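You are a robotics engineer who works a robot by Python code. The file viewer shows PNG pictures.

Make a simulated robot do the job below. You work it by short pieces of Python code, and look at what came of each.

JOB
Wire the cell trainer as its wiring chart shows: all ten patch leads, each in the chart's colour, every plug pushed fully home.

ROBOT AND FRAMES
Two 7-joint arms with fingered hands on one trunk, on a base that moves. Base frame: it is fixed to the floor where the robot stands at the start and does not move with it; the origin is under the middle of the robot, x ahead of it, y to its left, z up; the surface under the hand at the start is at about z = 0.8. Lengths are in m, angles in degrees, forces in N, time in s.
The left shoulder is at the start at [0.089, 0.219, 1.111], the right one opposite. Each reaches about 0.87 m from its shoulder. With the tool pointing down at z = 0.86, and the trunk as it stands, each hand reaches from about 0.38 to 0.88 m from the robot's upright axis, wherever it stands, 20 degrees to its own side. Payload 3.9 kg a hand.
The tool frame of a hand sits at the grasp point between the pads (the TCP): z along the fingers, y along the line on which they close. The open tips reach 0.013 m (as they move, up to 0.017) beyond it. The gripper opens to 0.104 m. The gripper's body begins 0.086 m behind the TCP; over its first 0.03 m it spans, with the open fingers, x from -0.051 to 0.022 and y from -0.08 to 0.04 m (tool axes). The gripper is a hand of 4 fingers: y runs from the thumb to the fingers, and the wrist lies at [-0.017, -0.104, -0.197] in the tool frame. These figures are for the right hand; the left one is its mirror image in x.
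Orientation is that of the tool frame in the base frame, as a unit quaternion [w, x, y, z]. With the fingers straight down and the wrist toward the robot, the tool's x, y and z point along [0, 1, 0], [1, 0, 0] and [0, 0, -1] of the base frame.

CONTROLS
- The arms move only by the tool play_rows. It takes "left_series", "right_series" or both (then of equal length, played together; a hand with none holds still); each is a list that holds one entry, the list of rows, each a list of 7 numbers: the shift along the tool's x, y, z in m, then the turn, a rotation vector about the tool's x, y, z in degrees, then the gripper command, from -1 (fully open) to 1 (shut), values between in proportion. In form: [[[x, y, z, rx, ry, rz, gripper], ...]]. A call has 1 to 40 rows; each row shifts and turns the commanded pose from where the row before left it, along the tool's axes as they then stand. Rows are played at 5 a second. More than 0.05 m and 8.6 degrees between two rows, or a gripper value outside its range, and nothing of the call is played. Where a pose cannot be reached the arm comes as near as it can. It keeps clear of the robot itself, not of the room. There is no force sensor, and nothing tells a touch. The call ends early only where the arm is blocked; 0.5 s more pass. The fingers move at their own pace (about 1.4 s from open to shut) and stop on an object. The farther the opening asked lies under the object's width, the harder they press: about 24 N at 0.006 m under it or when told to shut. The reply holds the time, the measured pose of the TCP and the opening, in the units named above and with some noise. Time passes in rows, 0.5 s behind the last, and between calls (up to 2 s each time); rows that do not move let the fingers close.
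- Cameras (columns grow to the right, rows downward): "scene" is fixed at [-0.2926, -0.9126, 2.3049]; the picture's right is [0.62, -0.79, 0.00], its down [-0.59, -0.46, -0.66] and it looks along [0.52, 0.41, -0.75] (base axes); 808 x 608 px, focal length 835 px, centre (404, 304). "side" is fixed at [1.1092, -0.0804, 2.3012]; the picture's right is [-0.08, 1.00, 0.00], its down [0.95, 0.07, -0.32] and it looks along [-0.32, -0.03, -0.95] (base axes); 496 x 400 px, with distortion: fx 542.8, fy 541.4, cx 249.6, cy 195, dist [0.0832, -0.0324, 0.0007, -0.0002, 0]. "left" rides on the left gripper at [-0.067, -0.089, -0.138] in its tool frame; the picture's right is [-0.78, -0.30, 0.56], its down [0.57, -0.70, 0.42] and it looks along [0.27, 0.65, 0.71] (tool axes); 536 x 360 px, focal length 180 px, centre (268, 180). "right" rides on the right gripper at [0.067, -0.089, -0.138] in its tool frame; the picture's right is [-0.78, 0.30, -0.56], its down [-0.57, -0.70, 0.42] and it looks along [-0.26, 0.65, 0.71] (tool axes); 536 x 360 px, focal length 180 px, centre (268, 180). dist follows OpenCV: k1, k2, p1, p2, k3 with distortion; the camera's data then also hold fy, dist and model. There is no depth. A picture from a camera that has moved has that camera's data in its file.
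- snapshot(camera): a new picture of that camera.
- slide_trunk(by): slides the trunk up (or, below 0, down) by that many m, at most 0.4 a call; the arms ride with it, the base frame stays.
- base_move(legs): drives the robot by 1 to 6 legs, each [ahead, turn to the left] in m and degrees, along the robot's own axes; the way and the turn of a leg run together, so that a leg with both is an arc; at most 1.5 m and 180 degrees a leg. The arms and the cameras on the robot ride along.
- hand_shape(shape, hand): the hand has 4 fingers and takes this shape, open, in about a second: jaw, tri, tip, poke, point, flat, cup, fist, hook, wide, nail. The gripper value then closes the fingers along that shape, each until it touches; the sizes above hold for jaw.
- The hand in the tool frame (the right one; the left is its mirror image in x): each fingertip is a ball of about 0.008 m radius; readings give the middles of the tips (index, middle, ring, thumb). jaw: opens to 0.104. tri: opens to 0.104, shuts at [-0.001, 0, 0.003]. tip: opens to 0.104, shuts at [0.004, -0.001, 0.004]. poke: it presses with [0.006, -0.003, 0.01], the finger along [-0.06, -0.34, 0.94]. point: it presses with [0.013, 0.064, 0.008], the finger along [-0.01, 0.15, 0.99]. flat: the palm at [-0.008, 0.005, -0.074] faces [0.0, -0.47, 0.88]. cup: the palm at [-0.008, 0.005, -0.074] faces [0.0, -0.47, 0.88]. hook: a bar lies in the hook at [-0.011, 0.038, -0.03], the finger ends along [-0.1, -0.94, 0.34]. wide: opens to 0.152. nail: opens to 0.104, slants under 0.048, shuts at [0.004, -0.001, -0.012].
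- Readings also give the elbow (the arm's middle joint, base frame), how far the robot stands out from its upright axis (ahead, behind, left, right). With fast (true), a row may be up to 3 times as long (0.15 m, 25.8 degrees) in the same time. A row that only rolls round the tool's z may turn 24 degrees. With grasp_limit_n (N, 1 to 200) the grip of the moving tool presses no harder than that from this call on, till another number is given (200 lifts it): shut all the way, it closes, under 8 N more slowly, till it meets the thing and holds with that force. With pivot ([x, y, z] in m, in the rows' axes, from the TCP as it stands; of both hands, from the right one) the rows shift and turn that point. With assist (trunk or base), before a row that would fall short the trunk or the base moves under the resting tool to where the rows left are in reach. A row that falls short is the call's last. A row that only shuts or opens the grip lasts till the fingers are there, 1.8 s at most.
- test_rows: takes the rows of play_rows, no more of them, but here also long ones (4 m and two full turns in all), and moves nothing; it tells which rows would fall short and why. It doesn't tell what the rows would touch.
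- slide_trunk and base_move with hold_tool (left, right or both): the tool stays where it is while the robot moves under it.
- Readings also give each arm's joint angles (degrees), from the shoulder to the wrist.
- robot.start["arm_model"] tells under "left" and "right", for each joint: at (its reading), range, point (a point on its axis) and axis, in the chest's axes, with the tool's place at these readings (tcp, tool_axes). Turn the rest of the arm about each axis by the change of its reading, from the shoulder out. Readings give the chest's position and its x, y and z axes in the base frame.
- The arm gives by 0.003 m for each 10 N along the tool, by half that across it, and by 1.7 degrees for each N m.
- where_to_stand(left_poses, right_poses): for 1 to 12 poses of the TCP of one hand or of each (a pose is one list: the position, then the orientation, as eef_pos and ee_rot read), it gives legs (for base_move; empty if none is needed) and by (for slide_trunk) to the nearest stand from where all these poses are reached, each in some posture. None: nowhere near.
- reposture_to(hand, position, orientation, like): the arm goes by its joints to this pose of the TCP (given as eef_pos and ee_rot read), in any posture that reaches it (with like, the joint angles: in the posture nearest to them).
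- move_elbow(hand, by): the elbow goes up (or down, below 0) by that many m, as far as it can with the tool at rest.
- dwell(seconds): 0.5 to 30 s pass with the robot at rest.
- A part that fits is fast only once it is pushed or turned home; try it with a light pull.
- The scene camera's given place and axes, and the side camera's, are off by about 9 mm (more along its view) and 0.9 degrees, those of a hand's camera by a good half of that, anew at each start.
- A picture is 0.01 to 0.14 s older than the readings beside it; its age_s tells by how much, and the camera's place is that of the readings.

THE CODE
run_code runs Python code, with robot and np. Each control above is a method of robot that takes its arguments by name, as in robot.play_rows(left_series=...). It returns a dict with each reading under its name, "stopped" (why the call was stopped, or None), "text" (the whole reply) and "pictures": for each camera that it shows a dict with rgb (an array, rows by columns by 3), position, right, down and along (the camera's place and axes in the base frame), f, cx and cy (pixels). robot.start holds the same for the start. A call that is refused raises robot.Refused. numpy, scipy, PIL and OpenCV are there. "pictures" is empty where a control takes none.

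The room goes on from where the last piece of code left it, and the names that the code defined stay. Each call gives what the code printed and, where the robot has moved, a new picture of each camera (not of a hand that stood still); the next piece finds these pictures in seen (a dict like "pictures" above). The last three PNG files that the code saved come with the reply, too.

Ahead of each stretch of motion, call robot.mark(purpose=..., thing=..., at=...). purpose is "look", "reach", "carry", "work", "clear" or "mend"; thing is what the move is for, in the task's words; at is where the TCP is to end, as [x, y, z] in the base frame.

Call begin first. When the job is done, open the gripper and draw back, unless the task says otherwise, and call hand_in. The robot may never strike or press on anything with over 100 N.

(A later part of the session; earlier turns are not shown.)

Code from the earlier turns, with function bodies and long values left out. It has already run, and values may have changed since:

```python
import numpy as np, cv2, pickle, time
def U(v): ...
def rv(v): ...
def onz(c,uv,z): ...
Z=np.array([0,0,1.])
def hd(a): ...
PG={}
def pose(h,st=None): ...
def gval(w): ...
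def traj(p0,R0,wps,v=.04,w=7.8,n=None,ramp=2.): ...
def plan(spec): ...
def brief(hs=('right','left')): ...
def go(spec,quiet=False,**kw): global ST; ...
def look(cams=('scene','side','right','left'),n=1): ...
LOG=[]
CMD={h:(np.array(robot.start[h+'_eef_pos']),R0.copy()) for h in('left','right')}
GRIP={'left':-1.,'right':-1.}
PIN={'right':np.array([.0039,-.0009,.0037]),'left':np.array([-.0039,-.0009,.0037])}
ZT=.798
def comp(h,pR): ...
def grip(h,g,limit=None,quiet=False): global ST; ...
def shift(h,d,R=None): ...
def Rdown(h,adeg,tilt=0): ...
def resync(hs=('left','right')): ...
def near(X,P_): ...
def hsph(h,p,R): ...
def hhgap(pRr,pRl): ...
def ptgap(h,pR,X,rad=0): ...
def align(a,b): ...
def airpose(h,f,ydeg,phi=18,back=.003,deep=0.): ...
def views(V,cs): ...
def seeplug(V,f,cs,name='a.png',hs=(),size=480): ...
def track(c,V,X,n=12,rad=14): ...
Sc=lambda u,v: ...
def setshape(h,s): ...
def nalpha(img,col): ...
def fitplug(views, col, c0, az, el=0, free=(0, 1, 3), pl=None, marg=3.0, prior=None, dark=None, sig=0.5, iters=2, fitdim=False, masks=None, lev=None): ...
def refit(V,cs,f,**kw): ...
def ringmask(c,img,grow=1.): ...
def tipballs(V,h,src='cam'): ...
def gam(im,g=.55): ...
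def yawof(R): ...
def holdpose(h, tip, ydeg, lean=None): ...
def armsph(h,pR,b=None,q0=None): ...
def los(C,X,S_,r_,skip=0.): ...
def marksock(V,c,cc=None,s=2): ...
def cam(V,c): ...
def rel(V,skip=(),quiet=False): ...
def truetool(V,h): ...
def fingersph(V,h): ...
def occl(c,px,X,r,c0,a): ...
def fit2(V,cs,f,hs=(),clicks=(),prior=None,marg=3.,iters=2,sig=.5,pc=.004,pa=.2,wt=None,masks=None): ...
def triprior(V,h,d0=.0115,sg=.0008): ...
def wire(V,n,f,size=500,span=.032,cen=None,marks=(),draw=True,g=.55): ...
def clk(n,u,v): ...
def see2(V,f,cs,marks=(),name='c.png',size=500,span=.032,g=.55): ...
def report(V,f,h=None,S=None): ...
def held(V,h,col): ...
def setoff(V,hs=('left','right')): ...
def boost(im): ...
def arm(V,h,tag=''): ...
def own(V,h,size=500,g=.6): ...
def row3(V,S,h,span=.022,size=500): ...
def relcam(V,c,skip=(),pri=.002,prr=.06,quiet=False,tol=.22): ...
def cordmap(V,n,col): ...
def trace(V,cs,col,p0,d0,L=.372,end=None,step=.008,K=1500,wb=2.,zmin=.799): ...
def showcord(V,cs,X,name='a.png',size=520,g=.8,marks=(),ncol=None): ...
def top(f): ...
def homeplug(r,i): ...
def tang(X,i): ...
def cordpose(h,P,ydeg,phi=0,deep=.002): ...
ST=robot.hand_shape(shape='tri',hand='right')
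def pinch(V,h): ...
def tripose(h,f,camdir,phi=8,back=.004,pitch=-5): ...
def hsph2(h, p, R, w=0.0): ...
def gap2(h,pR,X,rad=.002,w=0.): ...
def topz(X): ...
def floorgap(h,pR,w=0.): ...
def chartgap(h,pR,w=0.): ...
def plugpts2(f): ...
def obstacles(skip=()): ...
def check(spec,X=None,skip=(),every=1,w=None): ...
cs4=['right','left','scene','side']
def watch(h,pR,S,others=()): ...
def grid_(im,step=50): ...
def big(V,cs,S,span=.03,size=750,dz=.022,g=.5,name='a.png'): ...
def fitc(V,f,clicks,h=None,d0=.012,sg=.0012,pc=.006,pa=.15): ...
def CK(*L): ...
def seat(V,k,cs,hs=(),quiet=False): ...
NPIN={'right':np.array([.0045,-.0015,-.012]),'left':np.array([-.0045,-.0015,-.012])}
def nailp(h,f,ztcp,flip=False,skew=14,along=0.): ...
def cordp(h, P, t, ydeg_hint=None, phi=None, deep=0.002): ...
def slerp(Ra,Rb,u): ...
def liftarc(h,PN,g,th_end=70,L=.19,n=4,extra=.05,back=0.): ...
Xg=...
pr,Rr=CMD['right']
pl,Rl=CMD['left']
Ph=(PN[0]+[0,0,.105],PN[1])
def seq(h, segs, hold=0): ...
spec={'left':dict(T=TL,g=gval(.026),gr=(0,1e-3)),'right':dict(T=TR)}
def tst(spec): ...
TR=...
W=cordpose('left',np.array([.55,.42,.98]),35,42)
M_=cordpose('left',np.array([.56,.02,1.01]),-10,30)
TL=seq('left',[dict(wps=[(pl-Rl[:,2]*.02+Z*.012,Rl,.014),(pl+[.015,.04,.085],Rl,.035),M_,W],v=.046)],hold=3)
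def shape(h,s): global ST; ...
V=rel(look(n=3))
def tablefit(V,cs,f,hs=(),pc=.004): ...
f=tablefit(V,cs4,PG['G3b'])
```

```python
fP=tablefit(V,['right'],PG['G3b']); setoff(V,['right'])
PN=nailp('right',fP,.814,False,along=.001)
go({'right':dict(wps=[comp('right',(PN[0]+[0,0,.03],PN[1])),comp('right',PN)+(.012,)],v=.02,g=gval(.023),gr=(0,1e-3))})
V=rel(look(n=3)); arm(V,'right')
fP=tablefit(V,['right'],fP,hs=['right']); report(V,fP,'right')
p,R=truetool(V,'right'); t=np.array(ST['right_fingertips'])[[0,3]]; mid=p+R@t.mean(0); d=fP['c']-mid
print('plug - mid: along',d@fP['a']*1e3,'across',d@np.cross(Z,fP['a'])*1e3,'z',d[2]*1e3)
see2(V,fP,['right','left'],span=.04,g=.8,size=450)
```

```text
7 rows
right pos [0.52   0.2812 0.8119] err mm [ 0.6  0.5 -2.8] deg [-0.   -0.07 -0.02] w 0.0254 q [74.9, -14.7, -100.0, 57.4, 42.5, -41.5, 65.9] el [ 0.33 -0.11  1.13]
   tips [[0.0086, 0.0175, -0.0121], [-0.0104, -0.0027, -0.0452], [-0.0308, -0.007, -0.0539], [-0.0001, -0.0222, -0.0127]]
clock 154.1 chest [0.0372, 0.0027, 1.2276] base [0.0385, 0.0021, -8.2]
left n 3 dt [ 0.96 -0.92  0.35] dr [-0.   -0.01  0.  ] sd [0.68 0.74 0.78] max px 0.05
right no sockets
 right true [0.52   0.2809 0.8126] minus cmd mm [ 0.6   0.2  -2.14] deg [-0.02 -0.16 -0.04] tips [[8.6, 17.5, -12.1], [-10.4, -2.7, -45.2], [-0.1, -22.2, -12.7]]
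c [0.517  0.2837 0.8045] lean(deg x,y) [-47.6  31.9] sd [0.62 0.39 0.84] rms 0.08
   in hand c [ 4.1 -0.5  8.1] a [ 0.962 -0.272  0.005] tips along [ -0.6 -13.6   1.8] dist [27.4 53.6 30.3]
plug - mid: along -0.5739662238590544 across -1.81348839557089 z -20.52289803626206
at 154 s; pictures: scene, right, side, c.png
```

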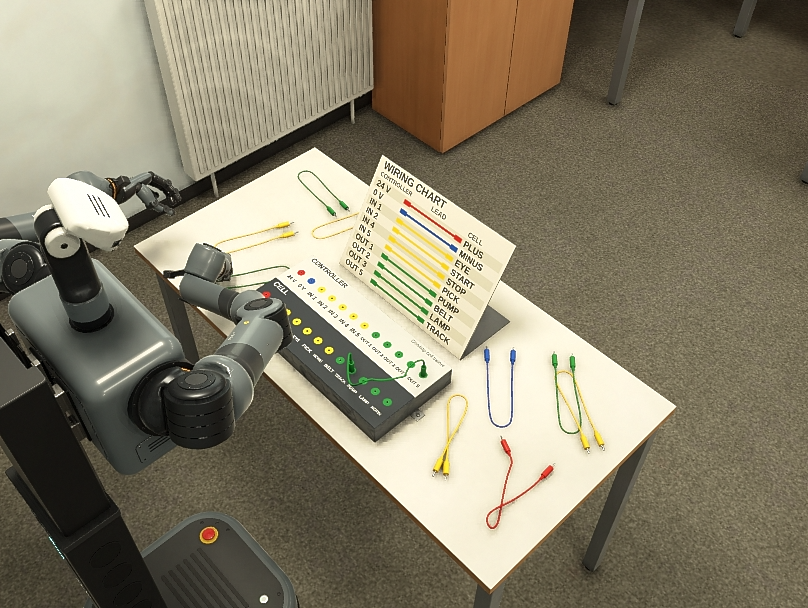

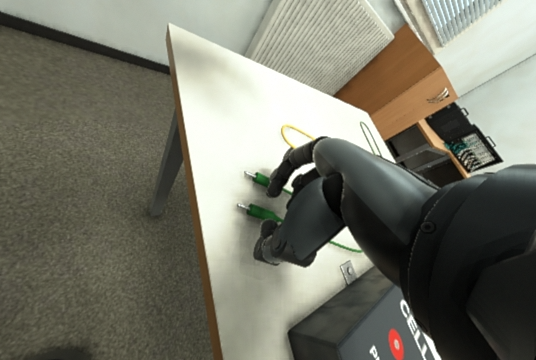

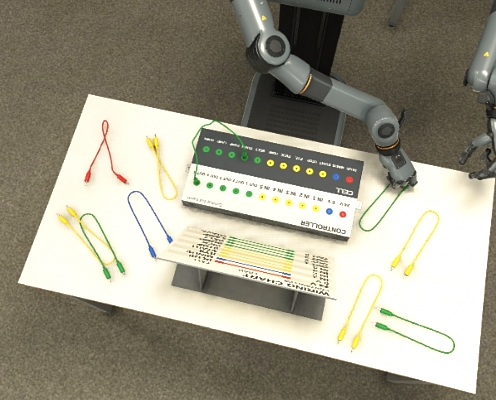

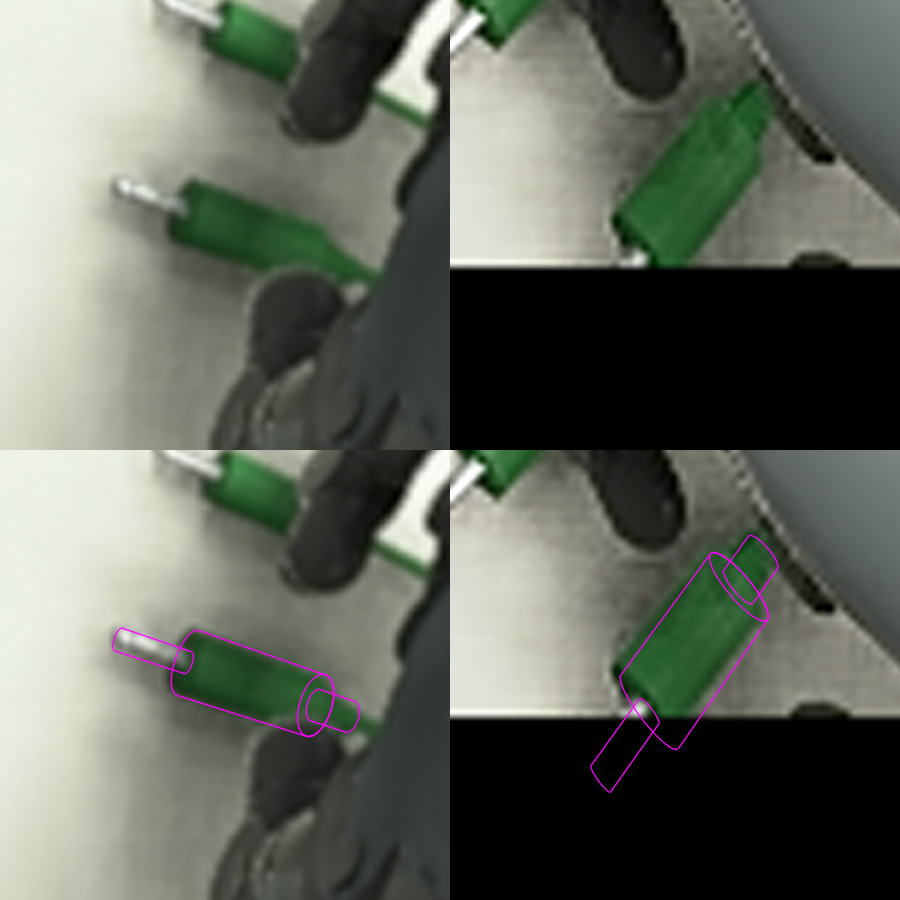

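```python
n_=np.cross(Z,fP['a']); dxy=n_*(-.0013)+fP['a']*0
go({'right':dict(wps=[shift('right',dxy+[0,0,-.0145])],v=.006)})
grip('right',1,5)
robot.mark(purpose='carry',thing='second green patch lead (OUT 3 to LAMP)',at=[.595,.195,1.03])
go({'right':dict(wps=[shift('right',[0,0,.024])],v=.008,ramp=1)})
V=rel(look(n=2),quiet=True); arm(V,'right')
p,R=truetool(V,'right'); fP2=fit2(V,['right','left'],dict(fP,c=fP['c']+[0,0,.022]),hs=['right'],pc=.006); report(V,fP2,'right')
see2(V,fP2,['right','left'],span=.04,g=.8,size=450)
```

```text
STOPPED None clock: 154.7
left_eef_pos: [0.5474, 0.4233, 0.9827]
left_ee_rot: [0.326, 0.426, 0.831, -0.148]
left_width: 0.0268
left_shape: tri
left_fingertips: [[-0.0089, 0.0211, 0.0037], [0.011, 0.0213, 0.0036], [0.0299, -0.0071, -0.0541], [0.0, -0.0223, 0.0032]]
left_joint angles: [-53.8, 66.0, 27.6, 125.6, 44.9, -23.8, 83.5]
left_elbow: [0.031, 0.4815, 1.1813]
right_eef_pos: [0.52, 0.2813, 0.8121]
right_ee_rot: [-0.003, 0.419, 0.908, 0.001]
right_width: 0.0231
right_shape: nail
right_fingertips: [[0.0086, 0.0175, -0.0121], [-0.0107, -0.0042, -0.0457], [-0.0301, -0.0064, -0.0529], [-0.0003, -0.0204, -0.0129]]
right_joint angles: [74.9, -14.7, -100.0, 57.4, 42.5, -41.5, 65.9]
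right_elbow: [0.3322, -0.1094, 1.1281]
right hand out of reach, approached as far as the arm can: row 2 (row 2: the arm would meet the robot's body; short by 0.005 m and 0.0 degrees)
right joints allow a turn about the tool's z of: [0.0, -20.0]
trunk travel left (down, up): [-0.679, 0.261]
robot x, y, heading: [0.0385, 0.0021, -8.2]
stands out: [0.497, 0.237, 0.58, 0.304]
chest position: [0.0373, 0.0026, 1.2276]
chest axes: [[0.9894, -0.145, -0.0001], [0.145, 0.9894, -0.0003], [0.0001, 0.0003, 1.0]]
4 rows
right pos [0.52   0.2813 0.8121] err mm [-0.1 -0.5 11.9] deg [-0.   -0.07 -0.02] w 0.0231 q [74.9, -14.7, -100.0, 57.4, 42.5, -41.5, 65.9] el [ 0.33 -0.11  1.13]
   tips [[0.0086, 0.0175, -0.0121], [-0.0107, -0.0042, -0.0457], [-0.0301, -0.0064, -0.0529], [-0.0003, -0.0204, -0.0129]]
clock 154.7 chest [0.0373, 0.0026, 1.2276] base [0.0385, 0.0021, -8.2]
right pos [0.5201 0.2812 0.8122] err mm [-0.  -0.6 12. ] deg [-0.   -0.07 -0.02] w 0.0 q [75.0, -14.7, -100.0, 57.4, 42.5, -41.5, 65.9] el [ 0.33 -0.11  1.13]
   tips [[0.0073, 0.0034, -0.011], [-0.0107, -0.0042, -0.0457], [-0.0301, -0.0064, -0.0529], [0.0002, -0.0078, -0.012]]
clock 156.2 chest [0.0373, 0.0026, 1.2276] base [0.0385, 0.0021, -8.2]
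4 rows
right pos [0.5174 0.2803 0.8364] err mm [-2.7 -1.5 12.2] deg [-0.   -0.07 -0.02] w 0.0 q [77.0, -12.3, -97.4, 62.2, 42.8, -44.5, 65.9] el [ 0.34 -0.12  1.14]
   tips [[0.0071, 0.0032, -0.0124], [-0.0113, -0.0017, -0.0547], [-0.03, -0.0054, -0.0635], [-0.0001, -0.0076, -0.0133]]
clock 157.5 chest [0.0372, 0.0025, 1.2276] base [0.0385, 0.0021, -8.2]
 right true [0.5204 0.2812 0.8364] minus cmd mm [ 0.28 -0.52 12.21] deg [ 0.06 -0.19 -0.07] tips [[7.1, 3.2, -12.4], [-11.3, -1.7, -54.7], [-0.1, -7.6, -13.3]]
c [0.5188 0.2839 0.8041] lean(deg x,y) [-46.8  33. ] sd [0.33 0.32 1.06] rms 0.14
   in hand c [ 2.9  0.5 32.3] a [ 0.969 -0.248  0.011] tips along [  2.9 -14.2  -1.4] dist [44.9 87.1 46.4]
at 158 s; pictures: scene, right, side, c.png
```

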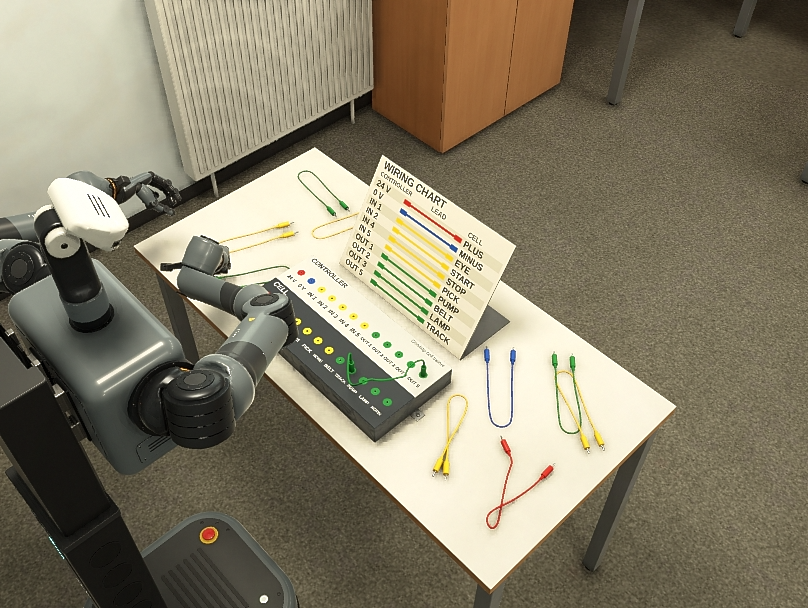

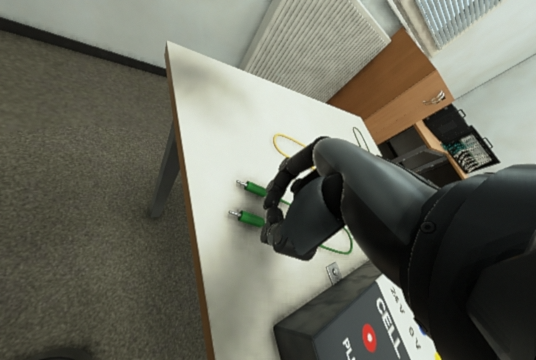

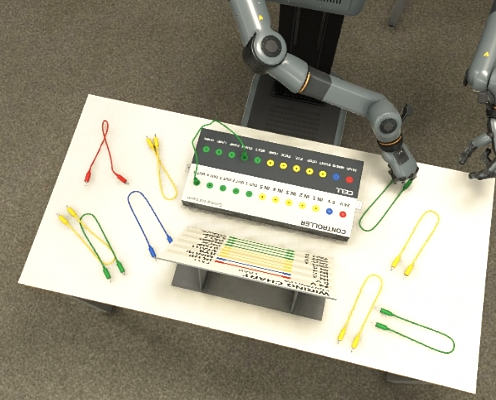

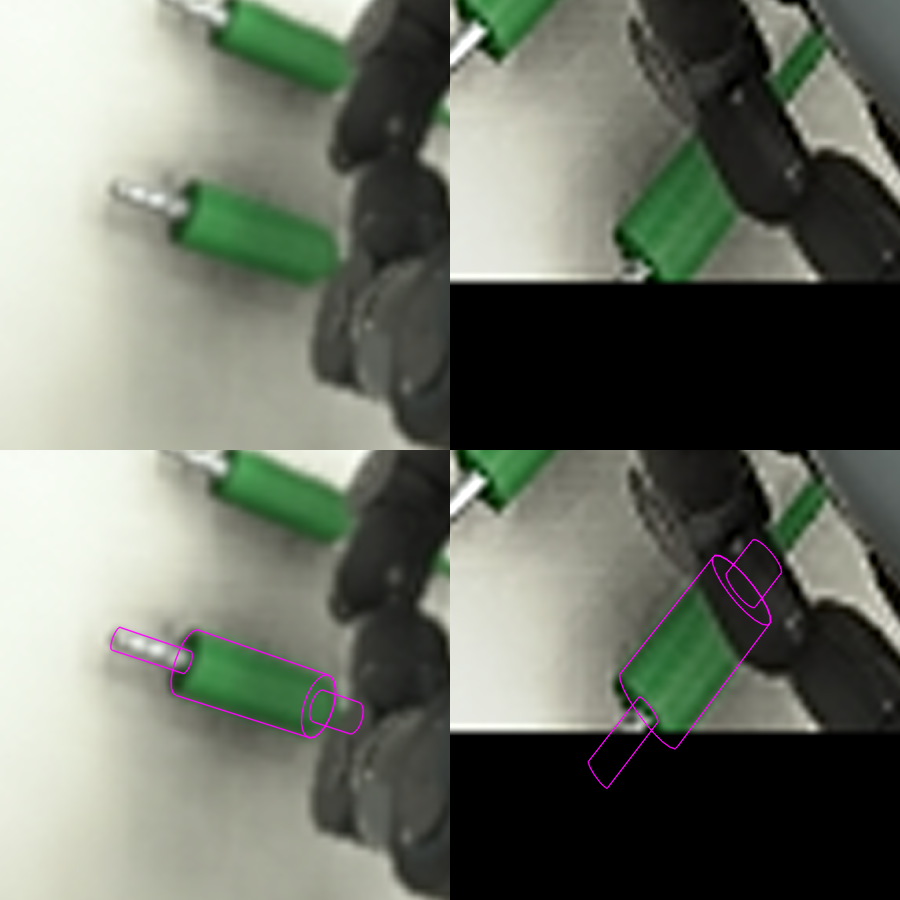

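```python
_go=go
class Short(Exception): pass
def go(spec,quiet=False,pre=True,**kw):
    global ST
    pl=plan(spec); N=len(list(pl.values())[0][2])
    if pre:
        t=robot.test_rows(**{h+'_series':[pl[h][2][:40]] for h in pl})['text']
        if 'every row' not in t: raise Short('not played: '+t.split('left fingertips')[0].split('right fingertips')[0])
    for i in range(0,N,40):
        r=robot.play_rows(**{h+'_series':[pl[h][2][i:i+40]] for h in pl},**kw); ST=r; j=min(i+40,N)-1
        for h in pl: CMD[h]=pl[h][0][j]; GRIP[h]=pl[h][1][j]
        if r['stopped'] or 'short' in r['text'] or 'block' in r['text']:
            resync(list(pl)); raise Short(str(r['stopped'])+' '+' '.join(l for l in r['text'].split('\n') if 'short' in l or 'block' in l))
    LOG.append({k:v for k,v in r.items() if k!='pictures'})
    if not quiet:
        print(N,'rows, clock',ST['clock'])
        for h in pl: print(' ',h,pose(h)[0],'err',((pose(h)[0]-CMD[h][0])*1e3).round(1),'w',ST[h+'_width'],'q',np.round(ST[h+'_joint angles']).astype(int).tolist())
    return r
def trunk(by,hold='both'):
    global ST
    ST=robot.slide_trunk(by=by,**({'hold_tool':hold} if hold else {})); resync(); print('trunk',ST['stopped'],ST['chest position'],[l for l in ST['text'].split('\n') if 'short' in l])
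robot.mark(purpose='mend',thing='second green patch lead: lower the trunk to reach its plug',at=[.52,.282,.80])
trunk(-.07); brief()
V=rel(look(n=2),quiet=True); setoff(V)
PN=nailp('right',fP,.7985,False,along=.0005)
print(tst({'right':dict(wps=[comp('right',PN)],v=.006)}))
```

```text
trunk None [0.0374, 0.0024, 1.1573] []
right pos [0.5191 0.2811 0.8368] err mm [0. 0. 0.] deg [0. 0. 0.] w 0.0 q [84.2, -7.0, -91.2, 72.2, 47.8, -51.1, 65.3] el [ 0.36 -0.13  1.11]
   tips [[0.0071, 0.0032, -0.0124], [-0.0113, -0.0017, -0.0547], [-0.03, -0.0054, -0.0635], [-0.0001, -0.0076, -0.0133]]
left pos [0.548  0.4226 0.9824] err mm [0. 0. 0.] deg [0. 0. 0.] w 0.0268 q [-63.0, 69.5, 44.9, 130.2, 58.4, -28.4, 80.8] el [0.03 0.49 1.15]
   tips [[-0.0089, 0.0211, 0.0037], [0.011, 0.0213, 0.0036], [0.0299, -0.0071, -0.0541], [0.0, -0.0223, 0.0032]]
clock 159.3 chest [0.0374, 0.0024, 1.1573] base [0.0385, 0.0021, -8.2]
8 rows, hands apart 0.105 : every row is in reach
True
at 159 s; pictures: scene, side
```

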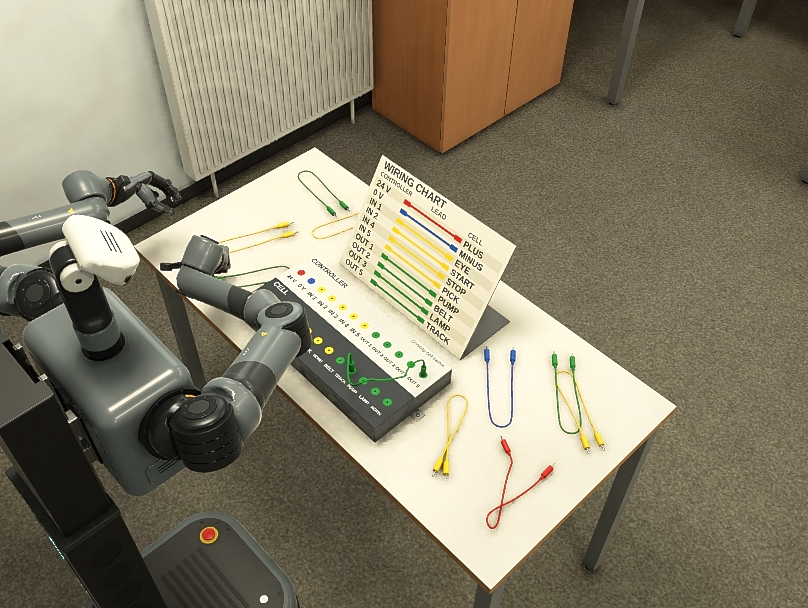

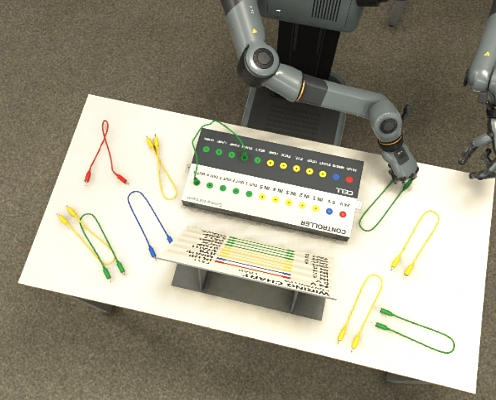

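```python
fP=tablefit(V,['right'],fP,hs=['right']); print(fP['c'],fP['az'])
PN=nailp('right',fP,.7982,False,along=.0005)
robot.mark(purpose='reach',thing='second green patch lead, first plug',at=[float(x) for x in PN[0]])
go({'right':dict(wps=[comp('right',PN)],v=.006,g=gval(.023),gr=(0,1e-3))})
def nailcheck(h,f):
    V=rel(look((h,),n=2),quiet=True); f=tablefit(V,[h],f,hs=[h]); p,R=truetool(V,h); t=np.array(ST[h+'_fingertips'])[[0,3]]; mid=p+R@t.mean(0); d=f['c']-mid
    d=np.array([d@f['a'],d@np.cross(Z,f['a']),d[2]])*1e3; print('plug - tips: along, across, z',d.round(1),'tcp z',p[2].round(4)); return f,d
fP,d=nailcheck('right',fP)
assert abs(d[0])<4 and abs(d[1])<3.5 and d[2]>-8.5
grip('right',1,5)
robot.mark(purpose='carry',thing='second green patch lead (OUT 3 to LAMP)',at=[.595,.195,1.03])
go({'right':dict(wps=[shift('right',[0,0,.024])],v=.008,ramp=1)})
V=rel(look(n=2),quiet=True); arm(V,'right')
fP2=fit2(V,['right','left'],dict(fP,c=fP['c']+[0,0,.022]),hs=['right'],pc=.006); report(V,fP2,'right')
see2(V,fP2,['right','left'],span=.04,g=.8,size=450)
```

```text
[0.5175 0.2839 0.8055] 144.52793111125044
8 rows, clock 161.4
  right [0.5195 0.2811 0.7963] err [-1.4  0.5 -1.1] w 0.0233 q [83, -10, -97, 67, 47, -46, 68]
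right no sockets
plug - tips: along, across, z [2.4 2.6 1. ] tcp z 0.7966
right pos [0.5197 0.2812 0.796 ] err mm [-1.2  0.6 -1.4] deg [ 0.16  0.11 -0.02] w 0.0067 q [83.0, -9.7, -97.2, 67.2, 47.0, -45.5, 68.0] el [ 0.35 -0.12  1.1 ]
   tips [[0.0086, 0.0076, -0.0114], [-0.011, -0.0039, -0.051], [-0.0296, -0.0072, -0.059], [-0.0006, -0.0155, -0.0138]]
clock 163.6 chest [0.0373, 0.0024, 1.1575] base [0.0385, 0.0021, -8.2]
4 rows, clock 164.8
  right [0.5207 0.2828 0.8208] err [-0.2  2.2 -0.6] w 0.0066 q [86, -8, -96, 70, 49, -47, 68]
 right true [0.521  0.2818 0.8209] minus cmd mm [ 0.12  1.23 -0.51] deg [ 0.14 -0.01 -0.04] tips [[8.6, 7.6, -11.4], [-10.8, -3.3, -54.6], [-0.6, -15.5, -13.8]]
c [0.5169 0.2839 0.8286] lean(deg x,y) [-48.1  30.6] sd [0.28 0.25 0.62] rms 0.16
   in hand c [ 4.3 -1.8 -7.7] a [ 0.952 -0.293 -0.087] tips along [ 1.7 -9.9 -0.1] dist [10.8 48.3 15.8]
at 165 s; pictures: scene, right, side, c.png
```

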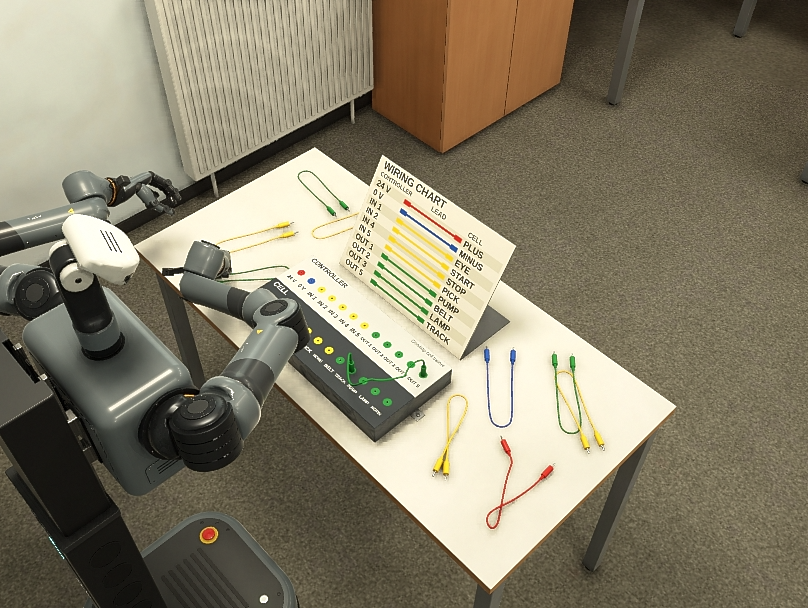

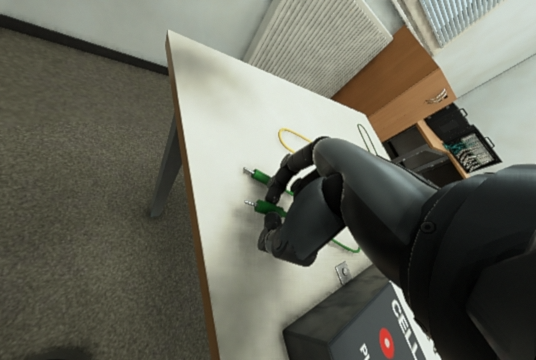

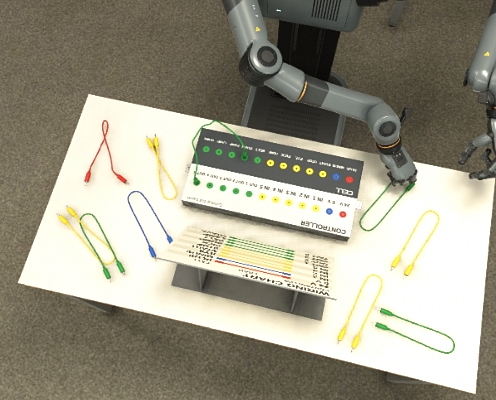

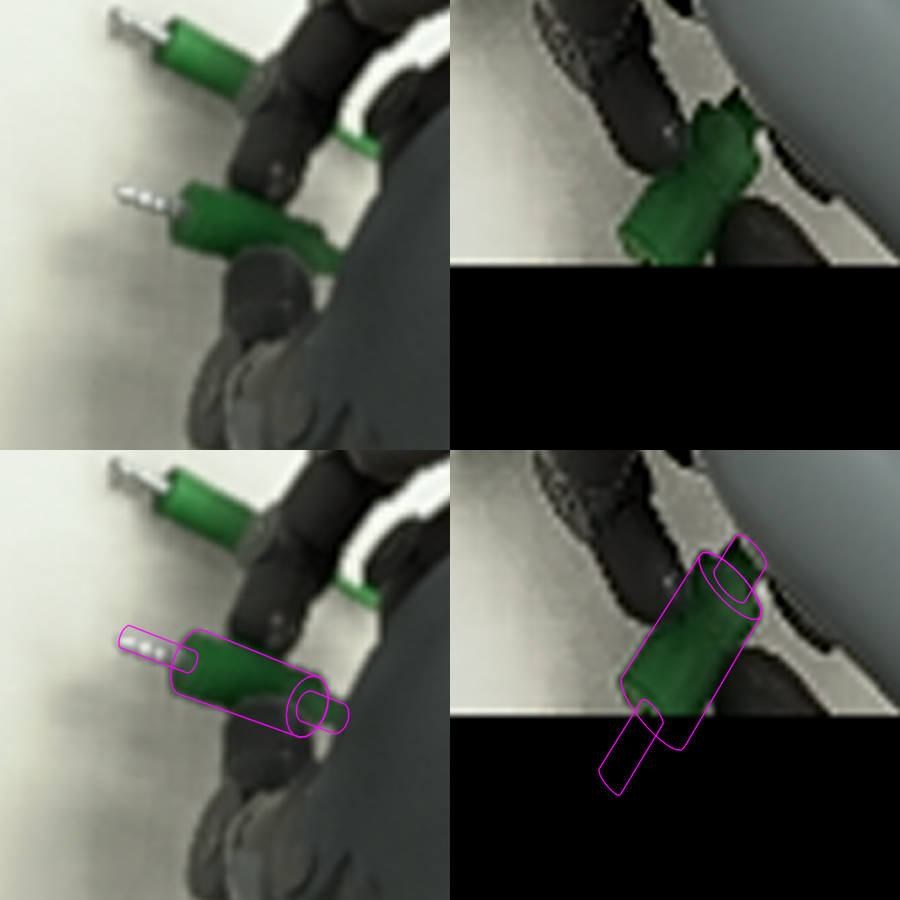

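```python
def nailat(h,P,az,el,flip=False,skew=14):
    R=Rdown(h,az+(180 if flip else 0))@rv([0,0,skew*(1 if h=='right' else -1)]); R=rv(np.cross(hd(az),Z)*el)@R
    return np.asarray(P,float)-R@(NPIN[h]+[0,0,.004]),R
setoff(V,['right'])
wr=[nailat('right',[.527,.276,.89],143,24),nailat('right',[.552,.245,.97],136,50),nailat('right',[.585,.205,1.045],124,76)]
Wl=cordpose('left',np.array([.565,.30,.955]),28,62)
TR=seq('right',[dict(wps=wr,v=.03,w=6.5)]); TL=seq('left',[dict(wps=[Wl],v=.02)],hold=max(len(TR)-9,0))
spec={'right':dict(T=TR),'left':dict(T=TL)}
check(spec,every=3)
```

```text
0 hh  112 | r [0.521 0.281 0.825] floor 15.3 chart 263 plugs 318.4 | l [0.548 0.423 0.982] floor 167.2 chart 414 plugs 557.5
 3 hh  110 | r [0.526 0.277 0.87 ] floor 56.4 chart 257 plugs 294.1 | l [0.548 0.423 0.982] floor 167.2 chart 414 plugs 557.5
 6 hh  103 | r [0.539 0.261 0.928] floor 91.1 chart 240 plugs 267.3 | l [0.551 0.402 0.978] floor 162.6 chart 396 plugs 537.9
 9 hh   69 | r [0.559 0.237 0.986] floor 115.0 chart 226 plugs 238.1 | l [0.559 0.342 0.965] floor 146.5 chart 343 plugs 479.1
12 hh   93 | r [0.58  0.213 1.034] floor 143.2 chart 219 plugs 210.9 | l [0.564 0.301 0.957] floor 132.8 chart 309 plugs 439.0
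13 hh   98 | r [0.582 0.211 1.038] floor 146.0 chart 219 plugs 208.7 | l [0.564 0.301 0.957] floor 132.8 chart 309 plugs 439.0
14 rows: every row is in reach
at 165 s; pictures: scene, side
```

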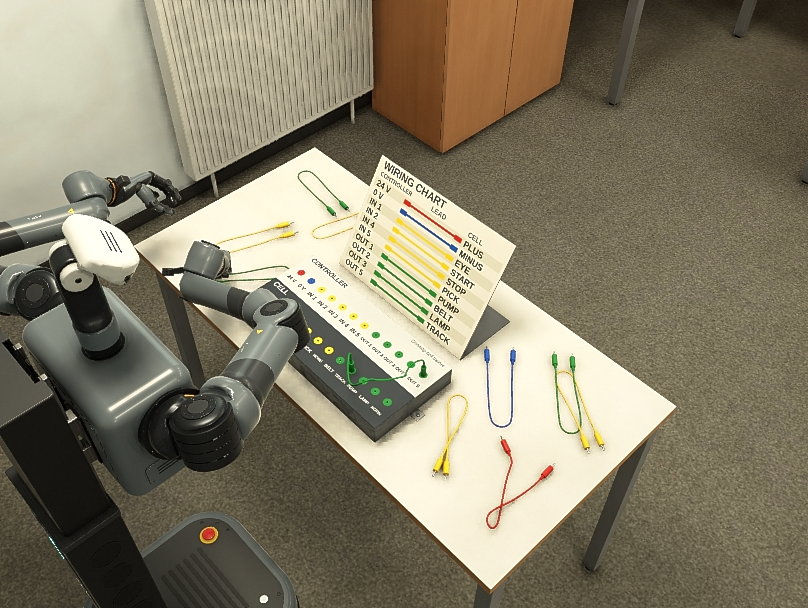

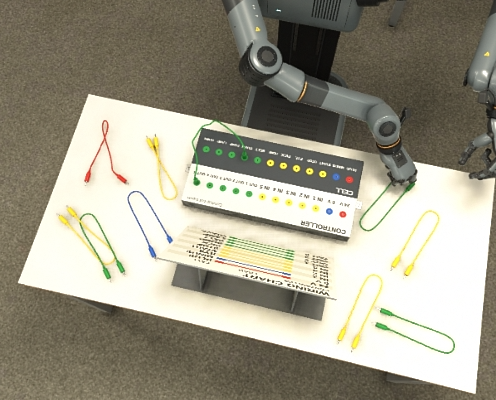

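```python
go(spec)
V=rel(look(n=2),quiet=True)
fP=fit2(V,['right','left','scene'],held(V,'right','g'),hs=['right'],pc=.004,pa=.2); report(V,fP,'right')
X=trace(V,cs4,'g',top(fP),-fP['a'],L=.36); print(X[::3].round(3)); showcord(V,cs4,X,size=500,ncol=2)
```

```text
14 rows, clock 168.0
  right [0.5814 0.2117 1.0395] err [-0.2  1.   1. ] w 0.0065 q [70, 17, -56, 80, 106, -39, 52]
  left [0.5651 0.3009 0.9577] err [ 0.8 -0.2  0.9] w 0.0268 q [-42, 56, 19, 134, 46, -21, 84]
c [0.5875 0.2037 1.0467] lean(deg x,y) [-8.2  4.7] sd [0.35 0.43 0.15] rms 0.22
   in hand c [ 5.7 -2.8 -8. ] a [ 0.947 -0.308 -0.095] tips along [ -0.1 -11.   -1.4] dist [11.3 48.2 15.3]
[[0.591 0.202 1.025]
 [0.58  0.211 1.006]
 [0.568 0.221 0.988]
 [0.559 0.225 0.966]
 [0.549 0.226 0.945]
 [0.536 0.229 0.925]
 [0.521 0.235 0.907]
 [0.51  0.247 0.889]
 [0.502 0.254 0.868]
 [0.492 0.256 0.846]
 [0.484 0.256 0.824]
 [0.476 0.262 0.802]
 [0.47  0.285 0.799]
 [0.464 0.308 0.799]
 [0.459 0.332 0.8  ]
 [0.454 0.355 0.8  ]]
at 168 s; pictures: scene, right, left, side, a.png
```

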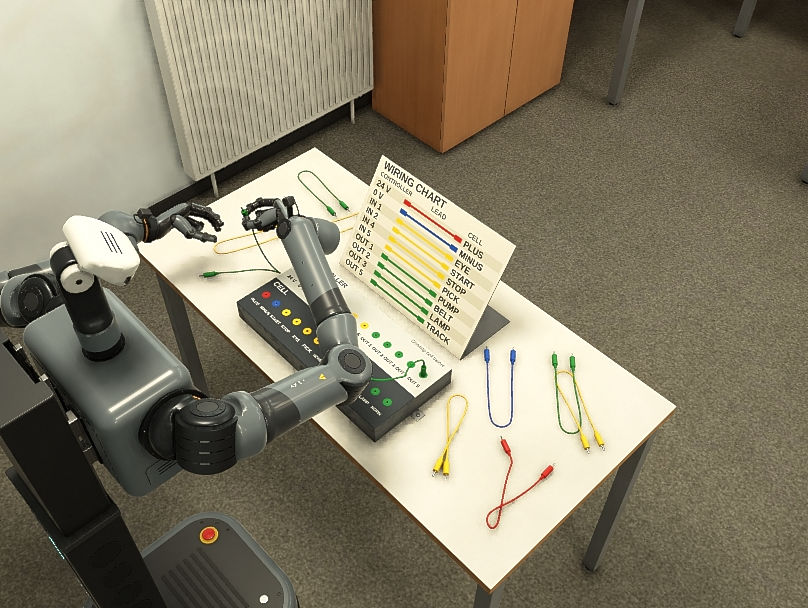

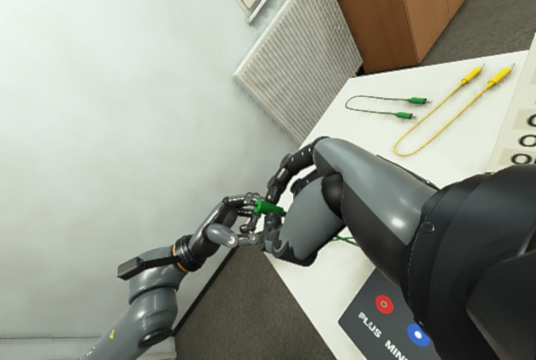

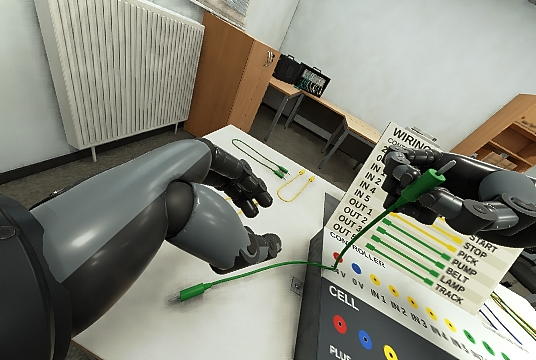

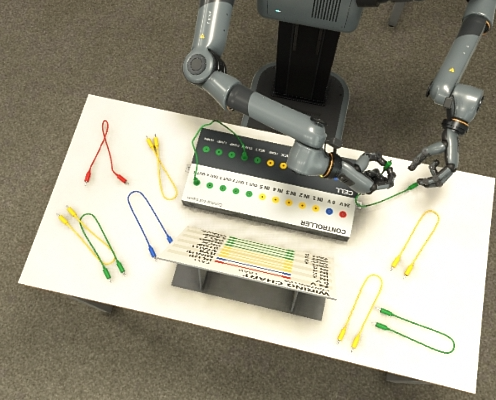

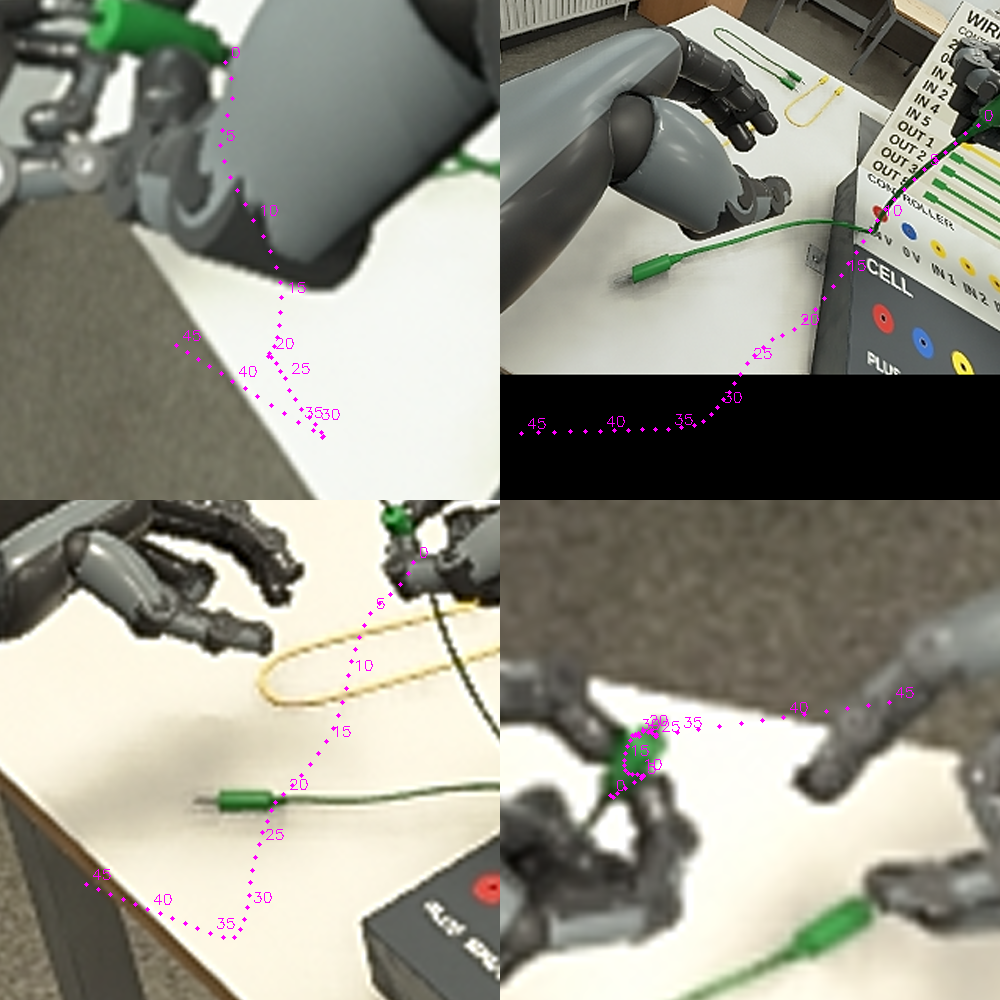

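```python
src=open('lib10.py').read()
src=src.replace("def cordmap(V,n,col):","def cordmap(V,n,col,plugs=()):")
src=src.replace("    c=cam(V,n); m=np.zeros(A.shape,np.uint8)\n","""    if col!='y' and n in('scene','side'):
        gr=img.mean(2).astype(np.float32); cl=cv2.morphologyEx(gr,cv2.MORPH_CLOSE,np.ones((5,5),np.uint8)); a0=ndi.median_filter(a,9)
        A=np.maximum(A,np.clip((cl-gr)/cl/.3,0,1)*np.clip((a-a0-.5)/4,0,1)*(cl>110))
    c=cam(V,n); m=np.zeros(A.shape,np.uint8)
    for f in list(plugs)+[homeplug(*k) for k in DONE]:
        if ((f['c']-c['t'])@c['R'])[2]>.03: cv2.fillConvexPoly(m,np.round(hull(proj(c,cylpts(f['c']-f['a']*.015,f['c']+f['a']*.016,.0085)))*8).astype(np.int32),1,shift=3)
""")
src=src.replace("def trace(V,cs,col,p0,d0,L=.372,end=None,","""def robotdepth(V,n):
    c=cam(V,n); Dm=np.full(V[n]['rgb'].shape[:2],9.,np.float32); st=V[n]['st']; X=[];r=[]; ax=st['chest axes'][0]; b=(*st['chest position'][:2],np.degrees(np.arctan2(ax[1],ax[0])),st['chest position'][2])
    for h in('left','right'):
        a,ra=hsph2(h,*pose(h,st),st[h+'_width']); k=len(a)-(2 if h==n else 0); X.append(a[:k]); r.append(ra[:k]*.9); pts=fromchest(b,fk(h,st[h+'_joint angles'])[2])
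        for i in range(6): X.append(np.linspace(pts[i],pts[i+1],8)); r.append(np.full(8,[.06,.06,.05,.048,.04,.04][i]))
    X=np.concatenate(X); r=np.concatenate(r); dz=((X-c['t'])@c['R'])[:,2]
    for i in np.argsort(-dz):
        if dz[i]>r[i]+.012:
            u=proj(c,X[i])
            if abs(u).max()<3000: cv2.circle(Dm,(int(u[0]),int(u[1])),int(r[i]/dz[i]*c['f']),float(dz[i]),-1)
    return Dm
def trace(V,cs,col,p0,d0,L=.372,end=None,plugs=(),""")
src=src.replace("M={n:cordmap(V,n,col) for n in cs};","M={n:cordmap(V,n,col,plugs) for n in cs}; DM={n:robotdepth(V,n) for n in cs};")
src=src.replace("            s+=np.where(ok,np.where(w<1.6,v[0]*1.25,np.where(w<4,v[1]*1.15,v[2]*1.1)).clip(0,1.05),.45)",
"            q=np.where(w<1.6,v[0]*1.25,np.where(w<4,v[1]*1.15,v[2]*1.1)).clip(0,1.05); hid=DM[n][uv[:,1].round().astype(int),uv[:,0].round().astype(int)]<dz\n            s+=np.where(ok,np.where(hid,np.maximum(q,.35),q),.35)")
open('lib10.py','w').write(src); exec(src)
f2=tablefit(V,['left','scene','side'],dict(c=onz(cam(V,'scene'),np.array([209,274.5]),.804),a=hd(130),col='g'),pc=.01); print(f2['c'],f2['az'])
X=trace(V,cs4,'g',top(fP),-fP['a'],L=.36,end=top(f2),plugs=[fP,f2]); print(X[::3].round(3)); showcord(V,cs4,X,size=500,ncol=2)
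```

```text
[0.5469 0.3315 0.8053] 130.4544127615387
[[0.591 0.202 1.025]
 [0.594 0.198 1.002]
 [0.597 0.195 0.978]
 [0.6   0.192 0.955]
 [0.603 0.186 0.932]
 [0.606 0.177 0.91 ]
 [0.611 0.167 0.889]
 [0.62  0.16  0.868]
 [0.631 0.171 0.851]
 [0.63  0.191 0.839]
 [0.621 0.213 0.835]
 [0.611 0.234 0.828]
 [0.6   0.253 0.82 ]
 [0.587 0.272 0.813]
 [0.575 0.293 0.809]
 [0.562 0.313 0.807]]
at 168 s; pictures: a.png
```

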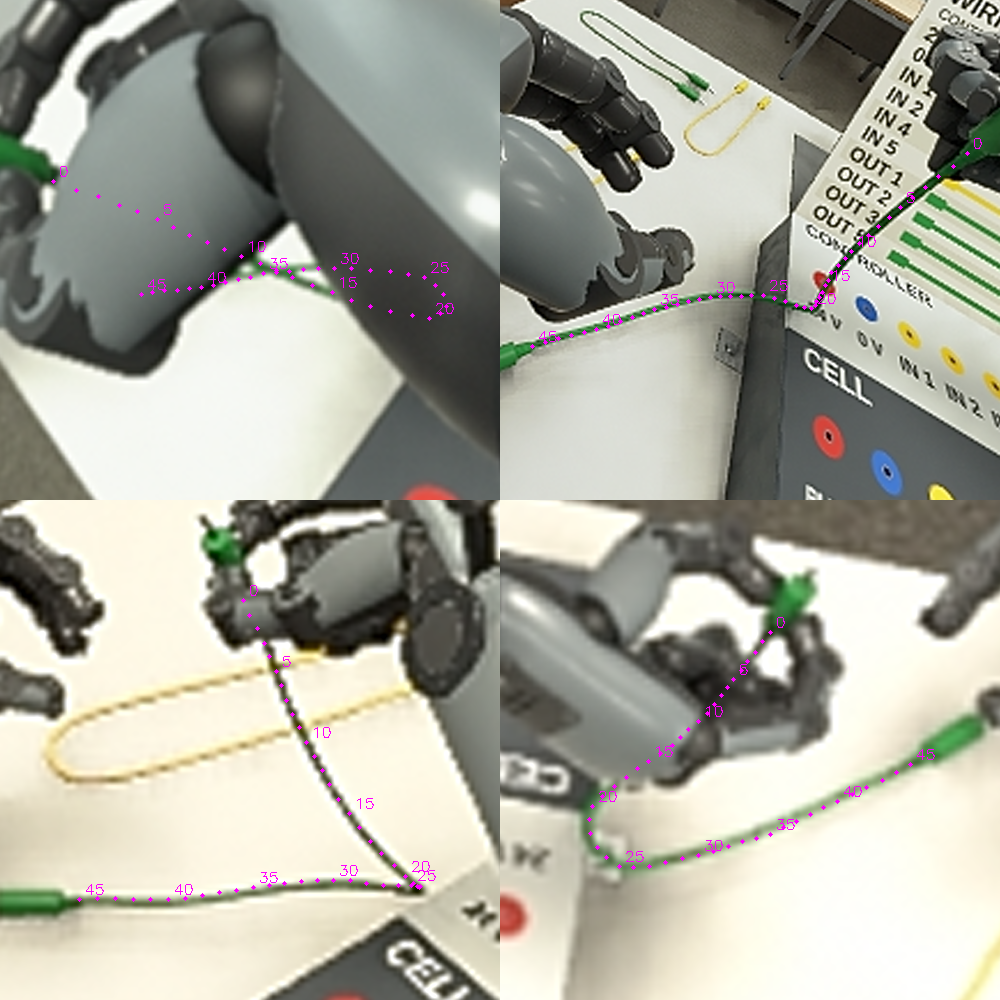

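```python
setoff(V); i=13; print(X[i],tang(X,i))
PB=cordpose('left',X[i],24,92,deep=.004); print(PB[1].T@tang(X,i))
pre=(PB[0]-PB[1][:,2]*.035,PB[1])
spec={'left':dict(wps=[comp('left',pre),comp('left',PB)+(.014,)],v=.03)}
check(spec,X,every=2)
robot.mark(purpose='reach',thing='second green lead: its cord',at=[float(x) for x in PB[0]])
go(spec)
def cordcheck(h,X,col,plugs=(),cs=None,i0=0,n=None):
    V=rel(look(n=2),quiet=True); p,R=truetool(V,h)
    Y=trace(V,cs or cs4,col,X[i0],tang(X,i0),L=(n or len(X)-1-i0)*.008,end=X[i0+n] if n else X[-1],plugs=plugs,K=700)
    c=R.T@(near(Y,p+R@PIN[h])-p); print('cord in tool',(c*1e3).round(1)); return V,Y,c
V,Y,c=cordcheck('left',X,'g',[fP,f2],n=22)
showcord(V,['left','scene','right'],Y,size=450,marks=[b[0] for b in tipballs(V,'left')])
```

```text
[0.6036 0.1842 0.924 ] [ 0.1202 -0.3295 -0.9365]
[ 0.9481 -0.0368  0.3157]
 0 hh   95 | l [0.566 0.294 0.953] floor 127.7 chart 303 plugs 431.4 cord (90.8, (0, 7))
 2 hh   78 | l [0.576 0.248 0.933] floor 93.8 chart 256 plugs 385.1 cord (53.2, (9, 9))
 4 hh   62 | l [0.588 0.21  0.925] floor 43.5 chart 222 plugs 348.5 cord (19.7, (9, 11))
 6 hh   55 | l [0.6   0.186 0.926] floor 44.4 chart 204 plugs 328.1 cord (9.6, (9, 12))
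 7 hh   55 | l [0.602 0.184 0.927] floor 44.8 chart 201 plugs 326.1 cord (10.4, (18, 14))
8 rows: every row is in reach
8 rows, clock 170.6
  left [0.603  0.1843 0.927 ] err [1.3 0.3 0.4] w 0.0268 q [-22, 39, -7, 123, 48, 0, 76]
cord in tool [ 2.9 -0.  -1. ]
at 171 s; pictures: scene, left, side, a.png
```

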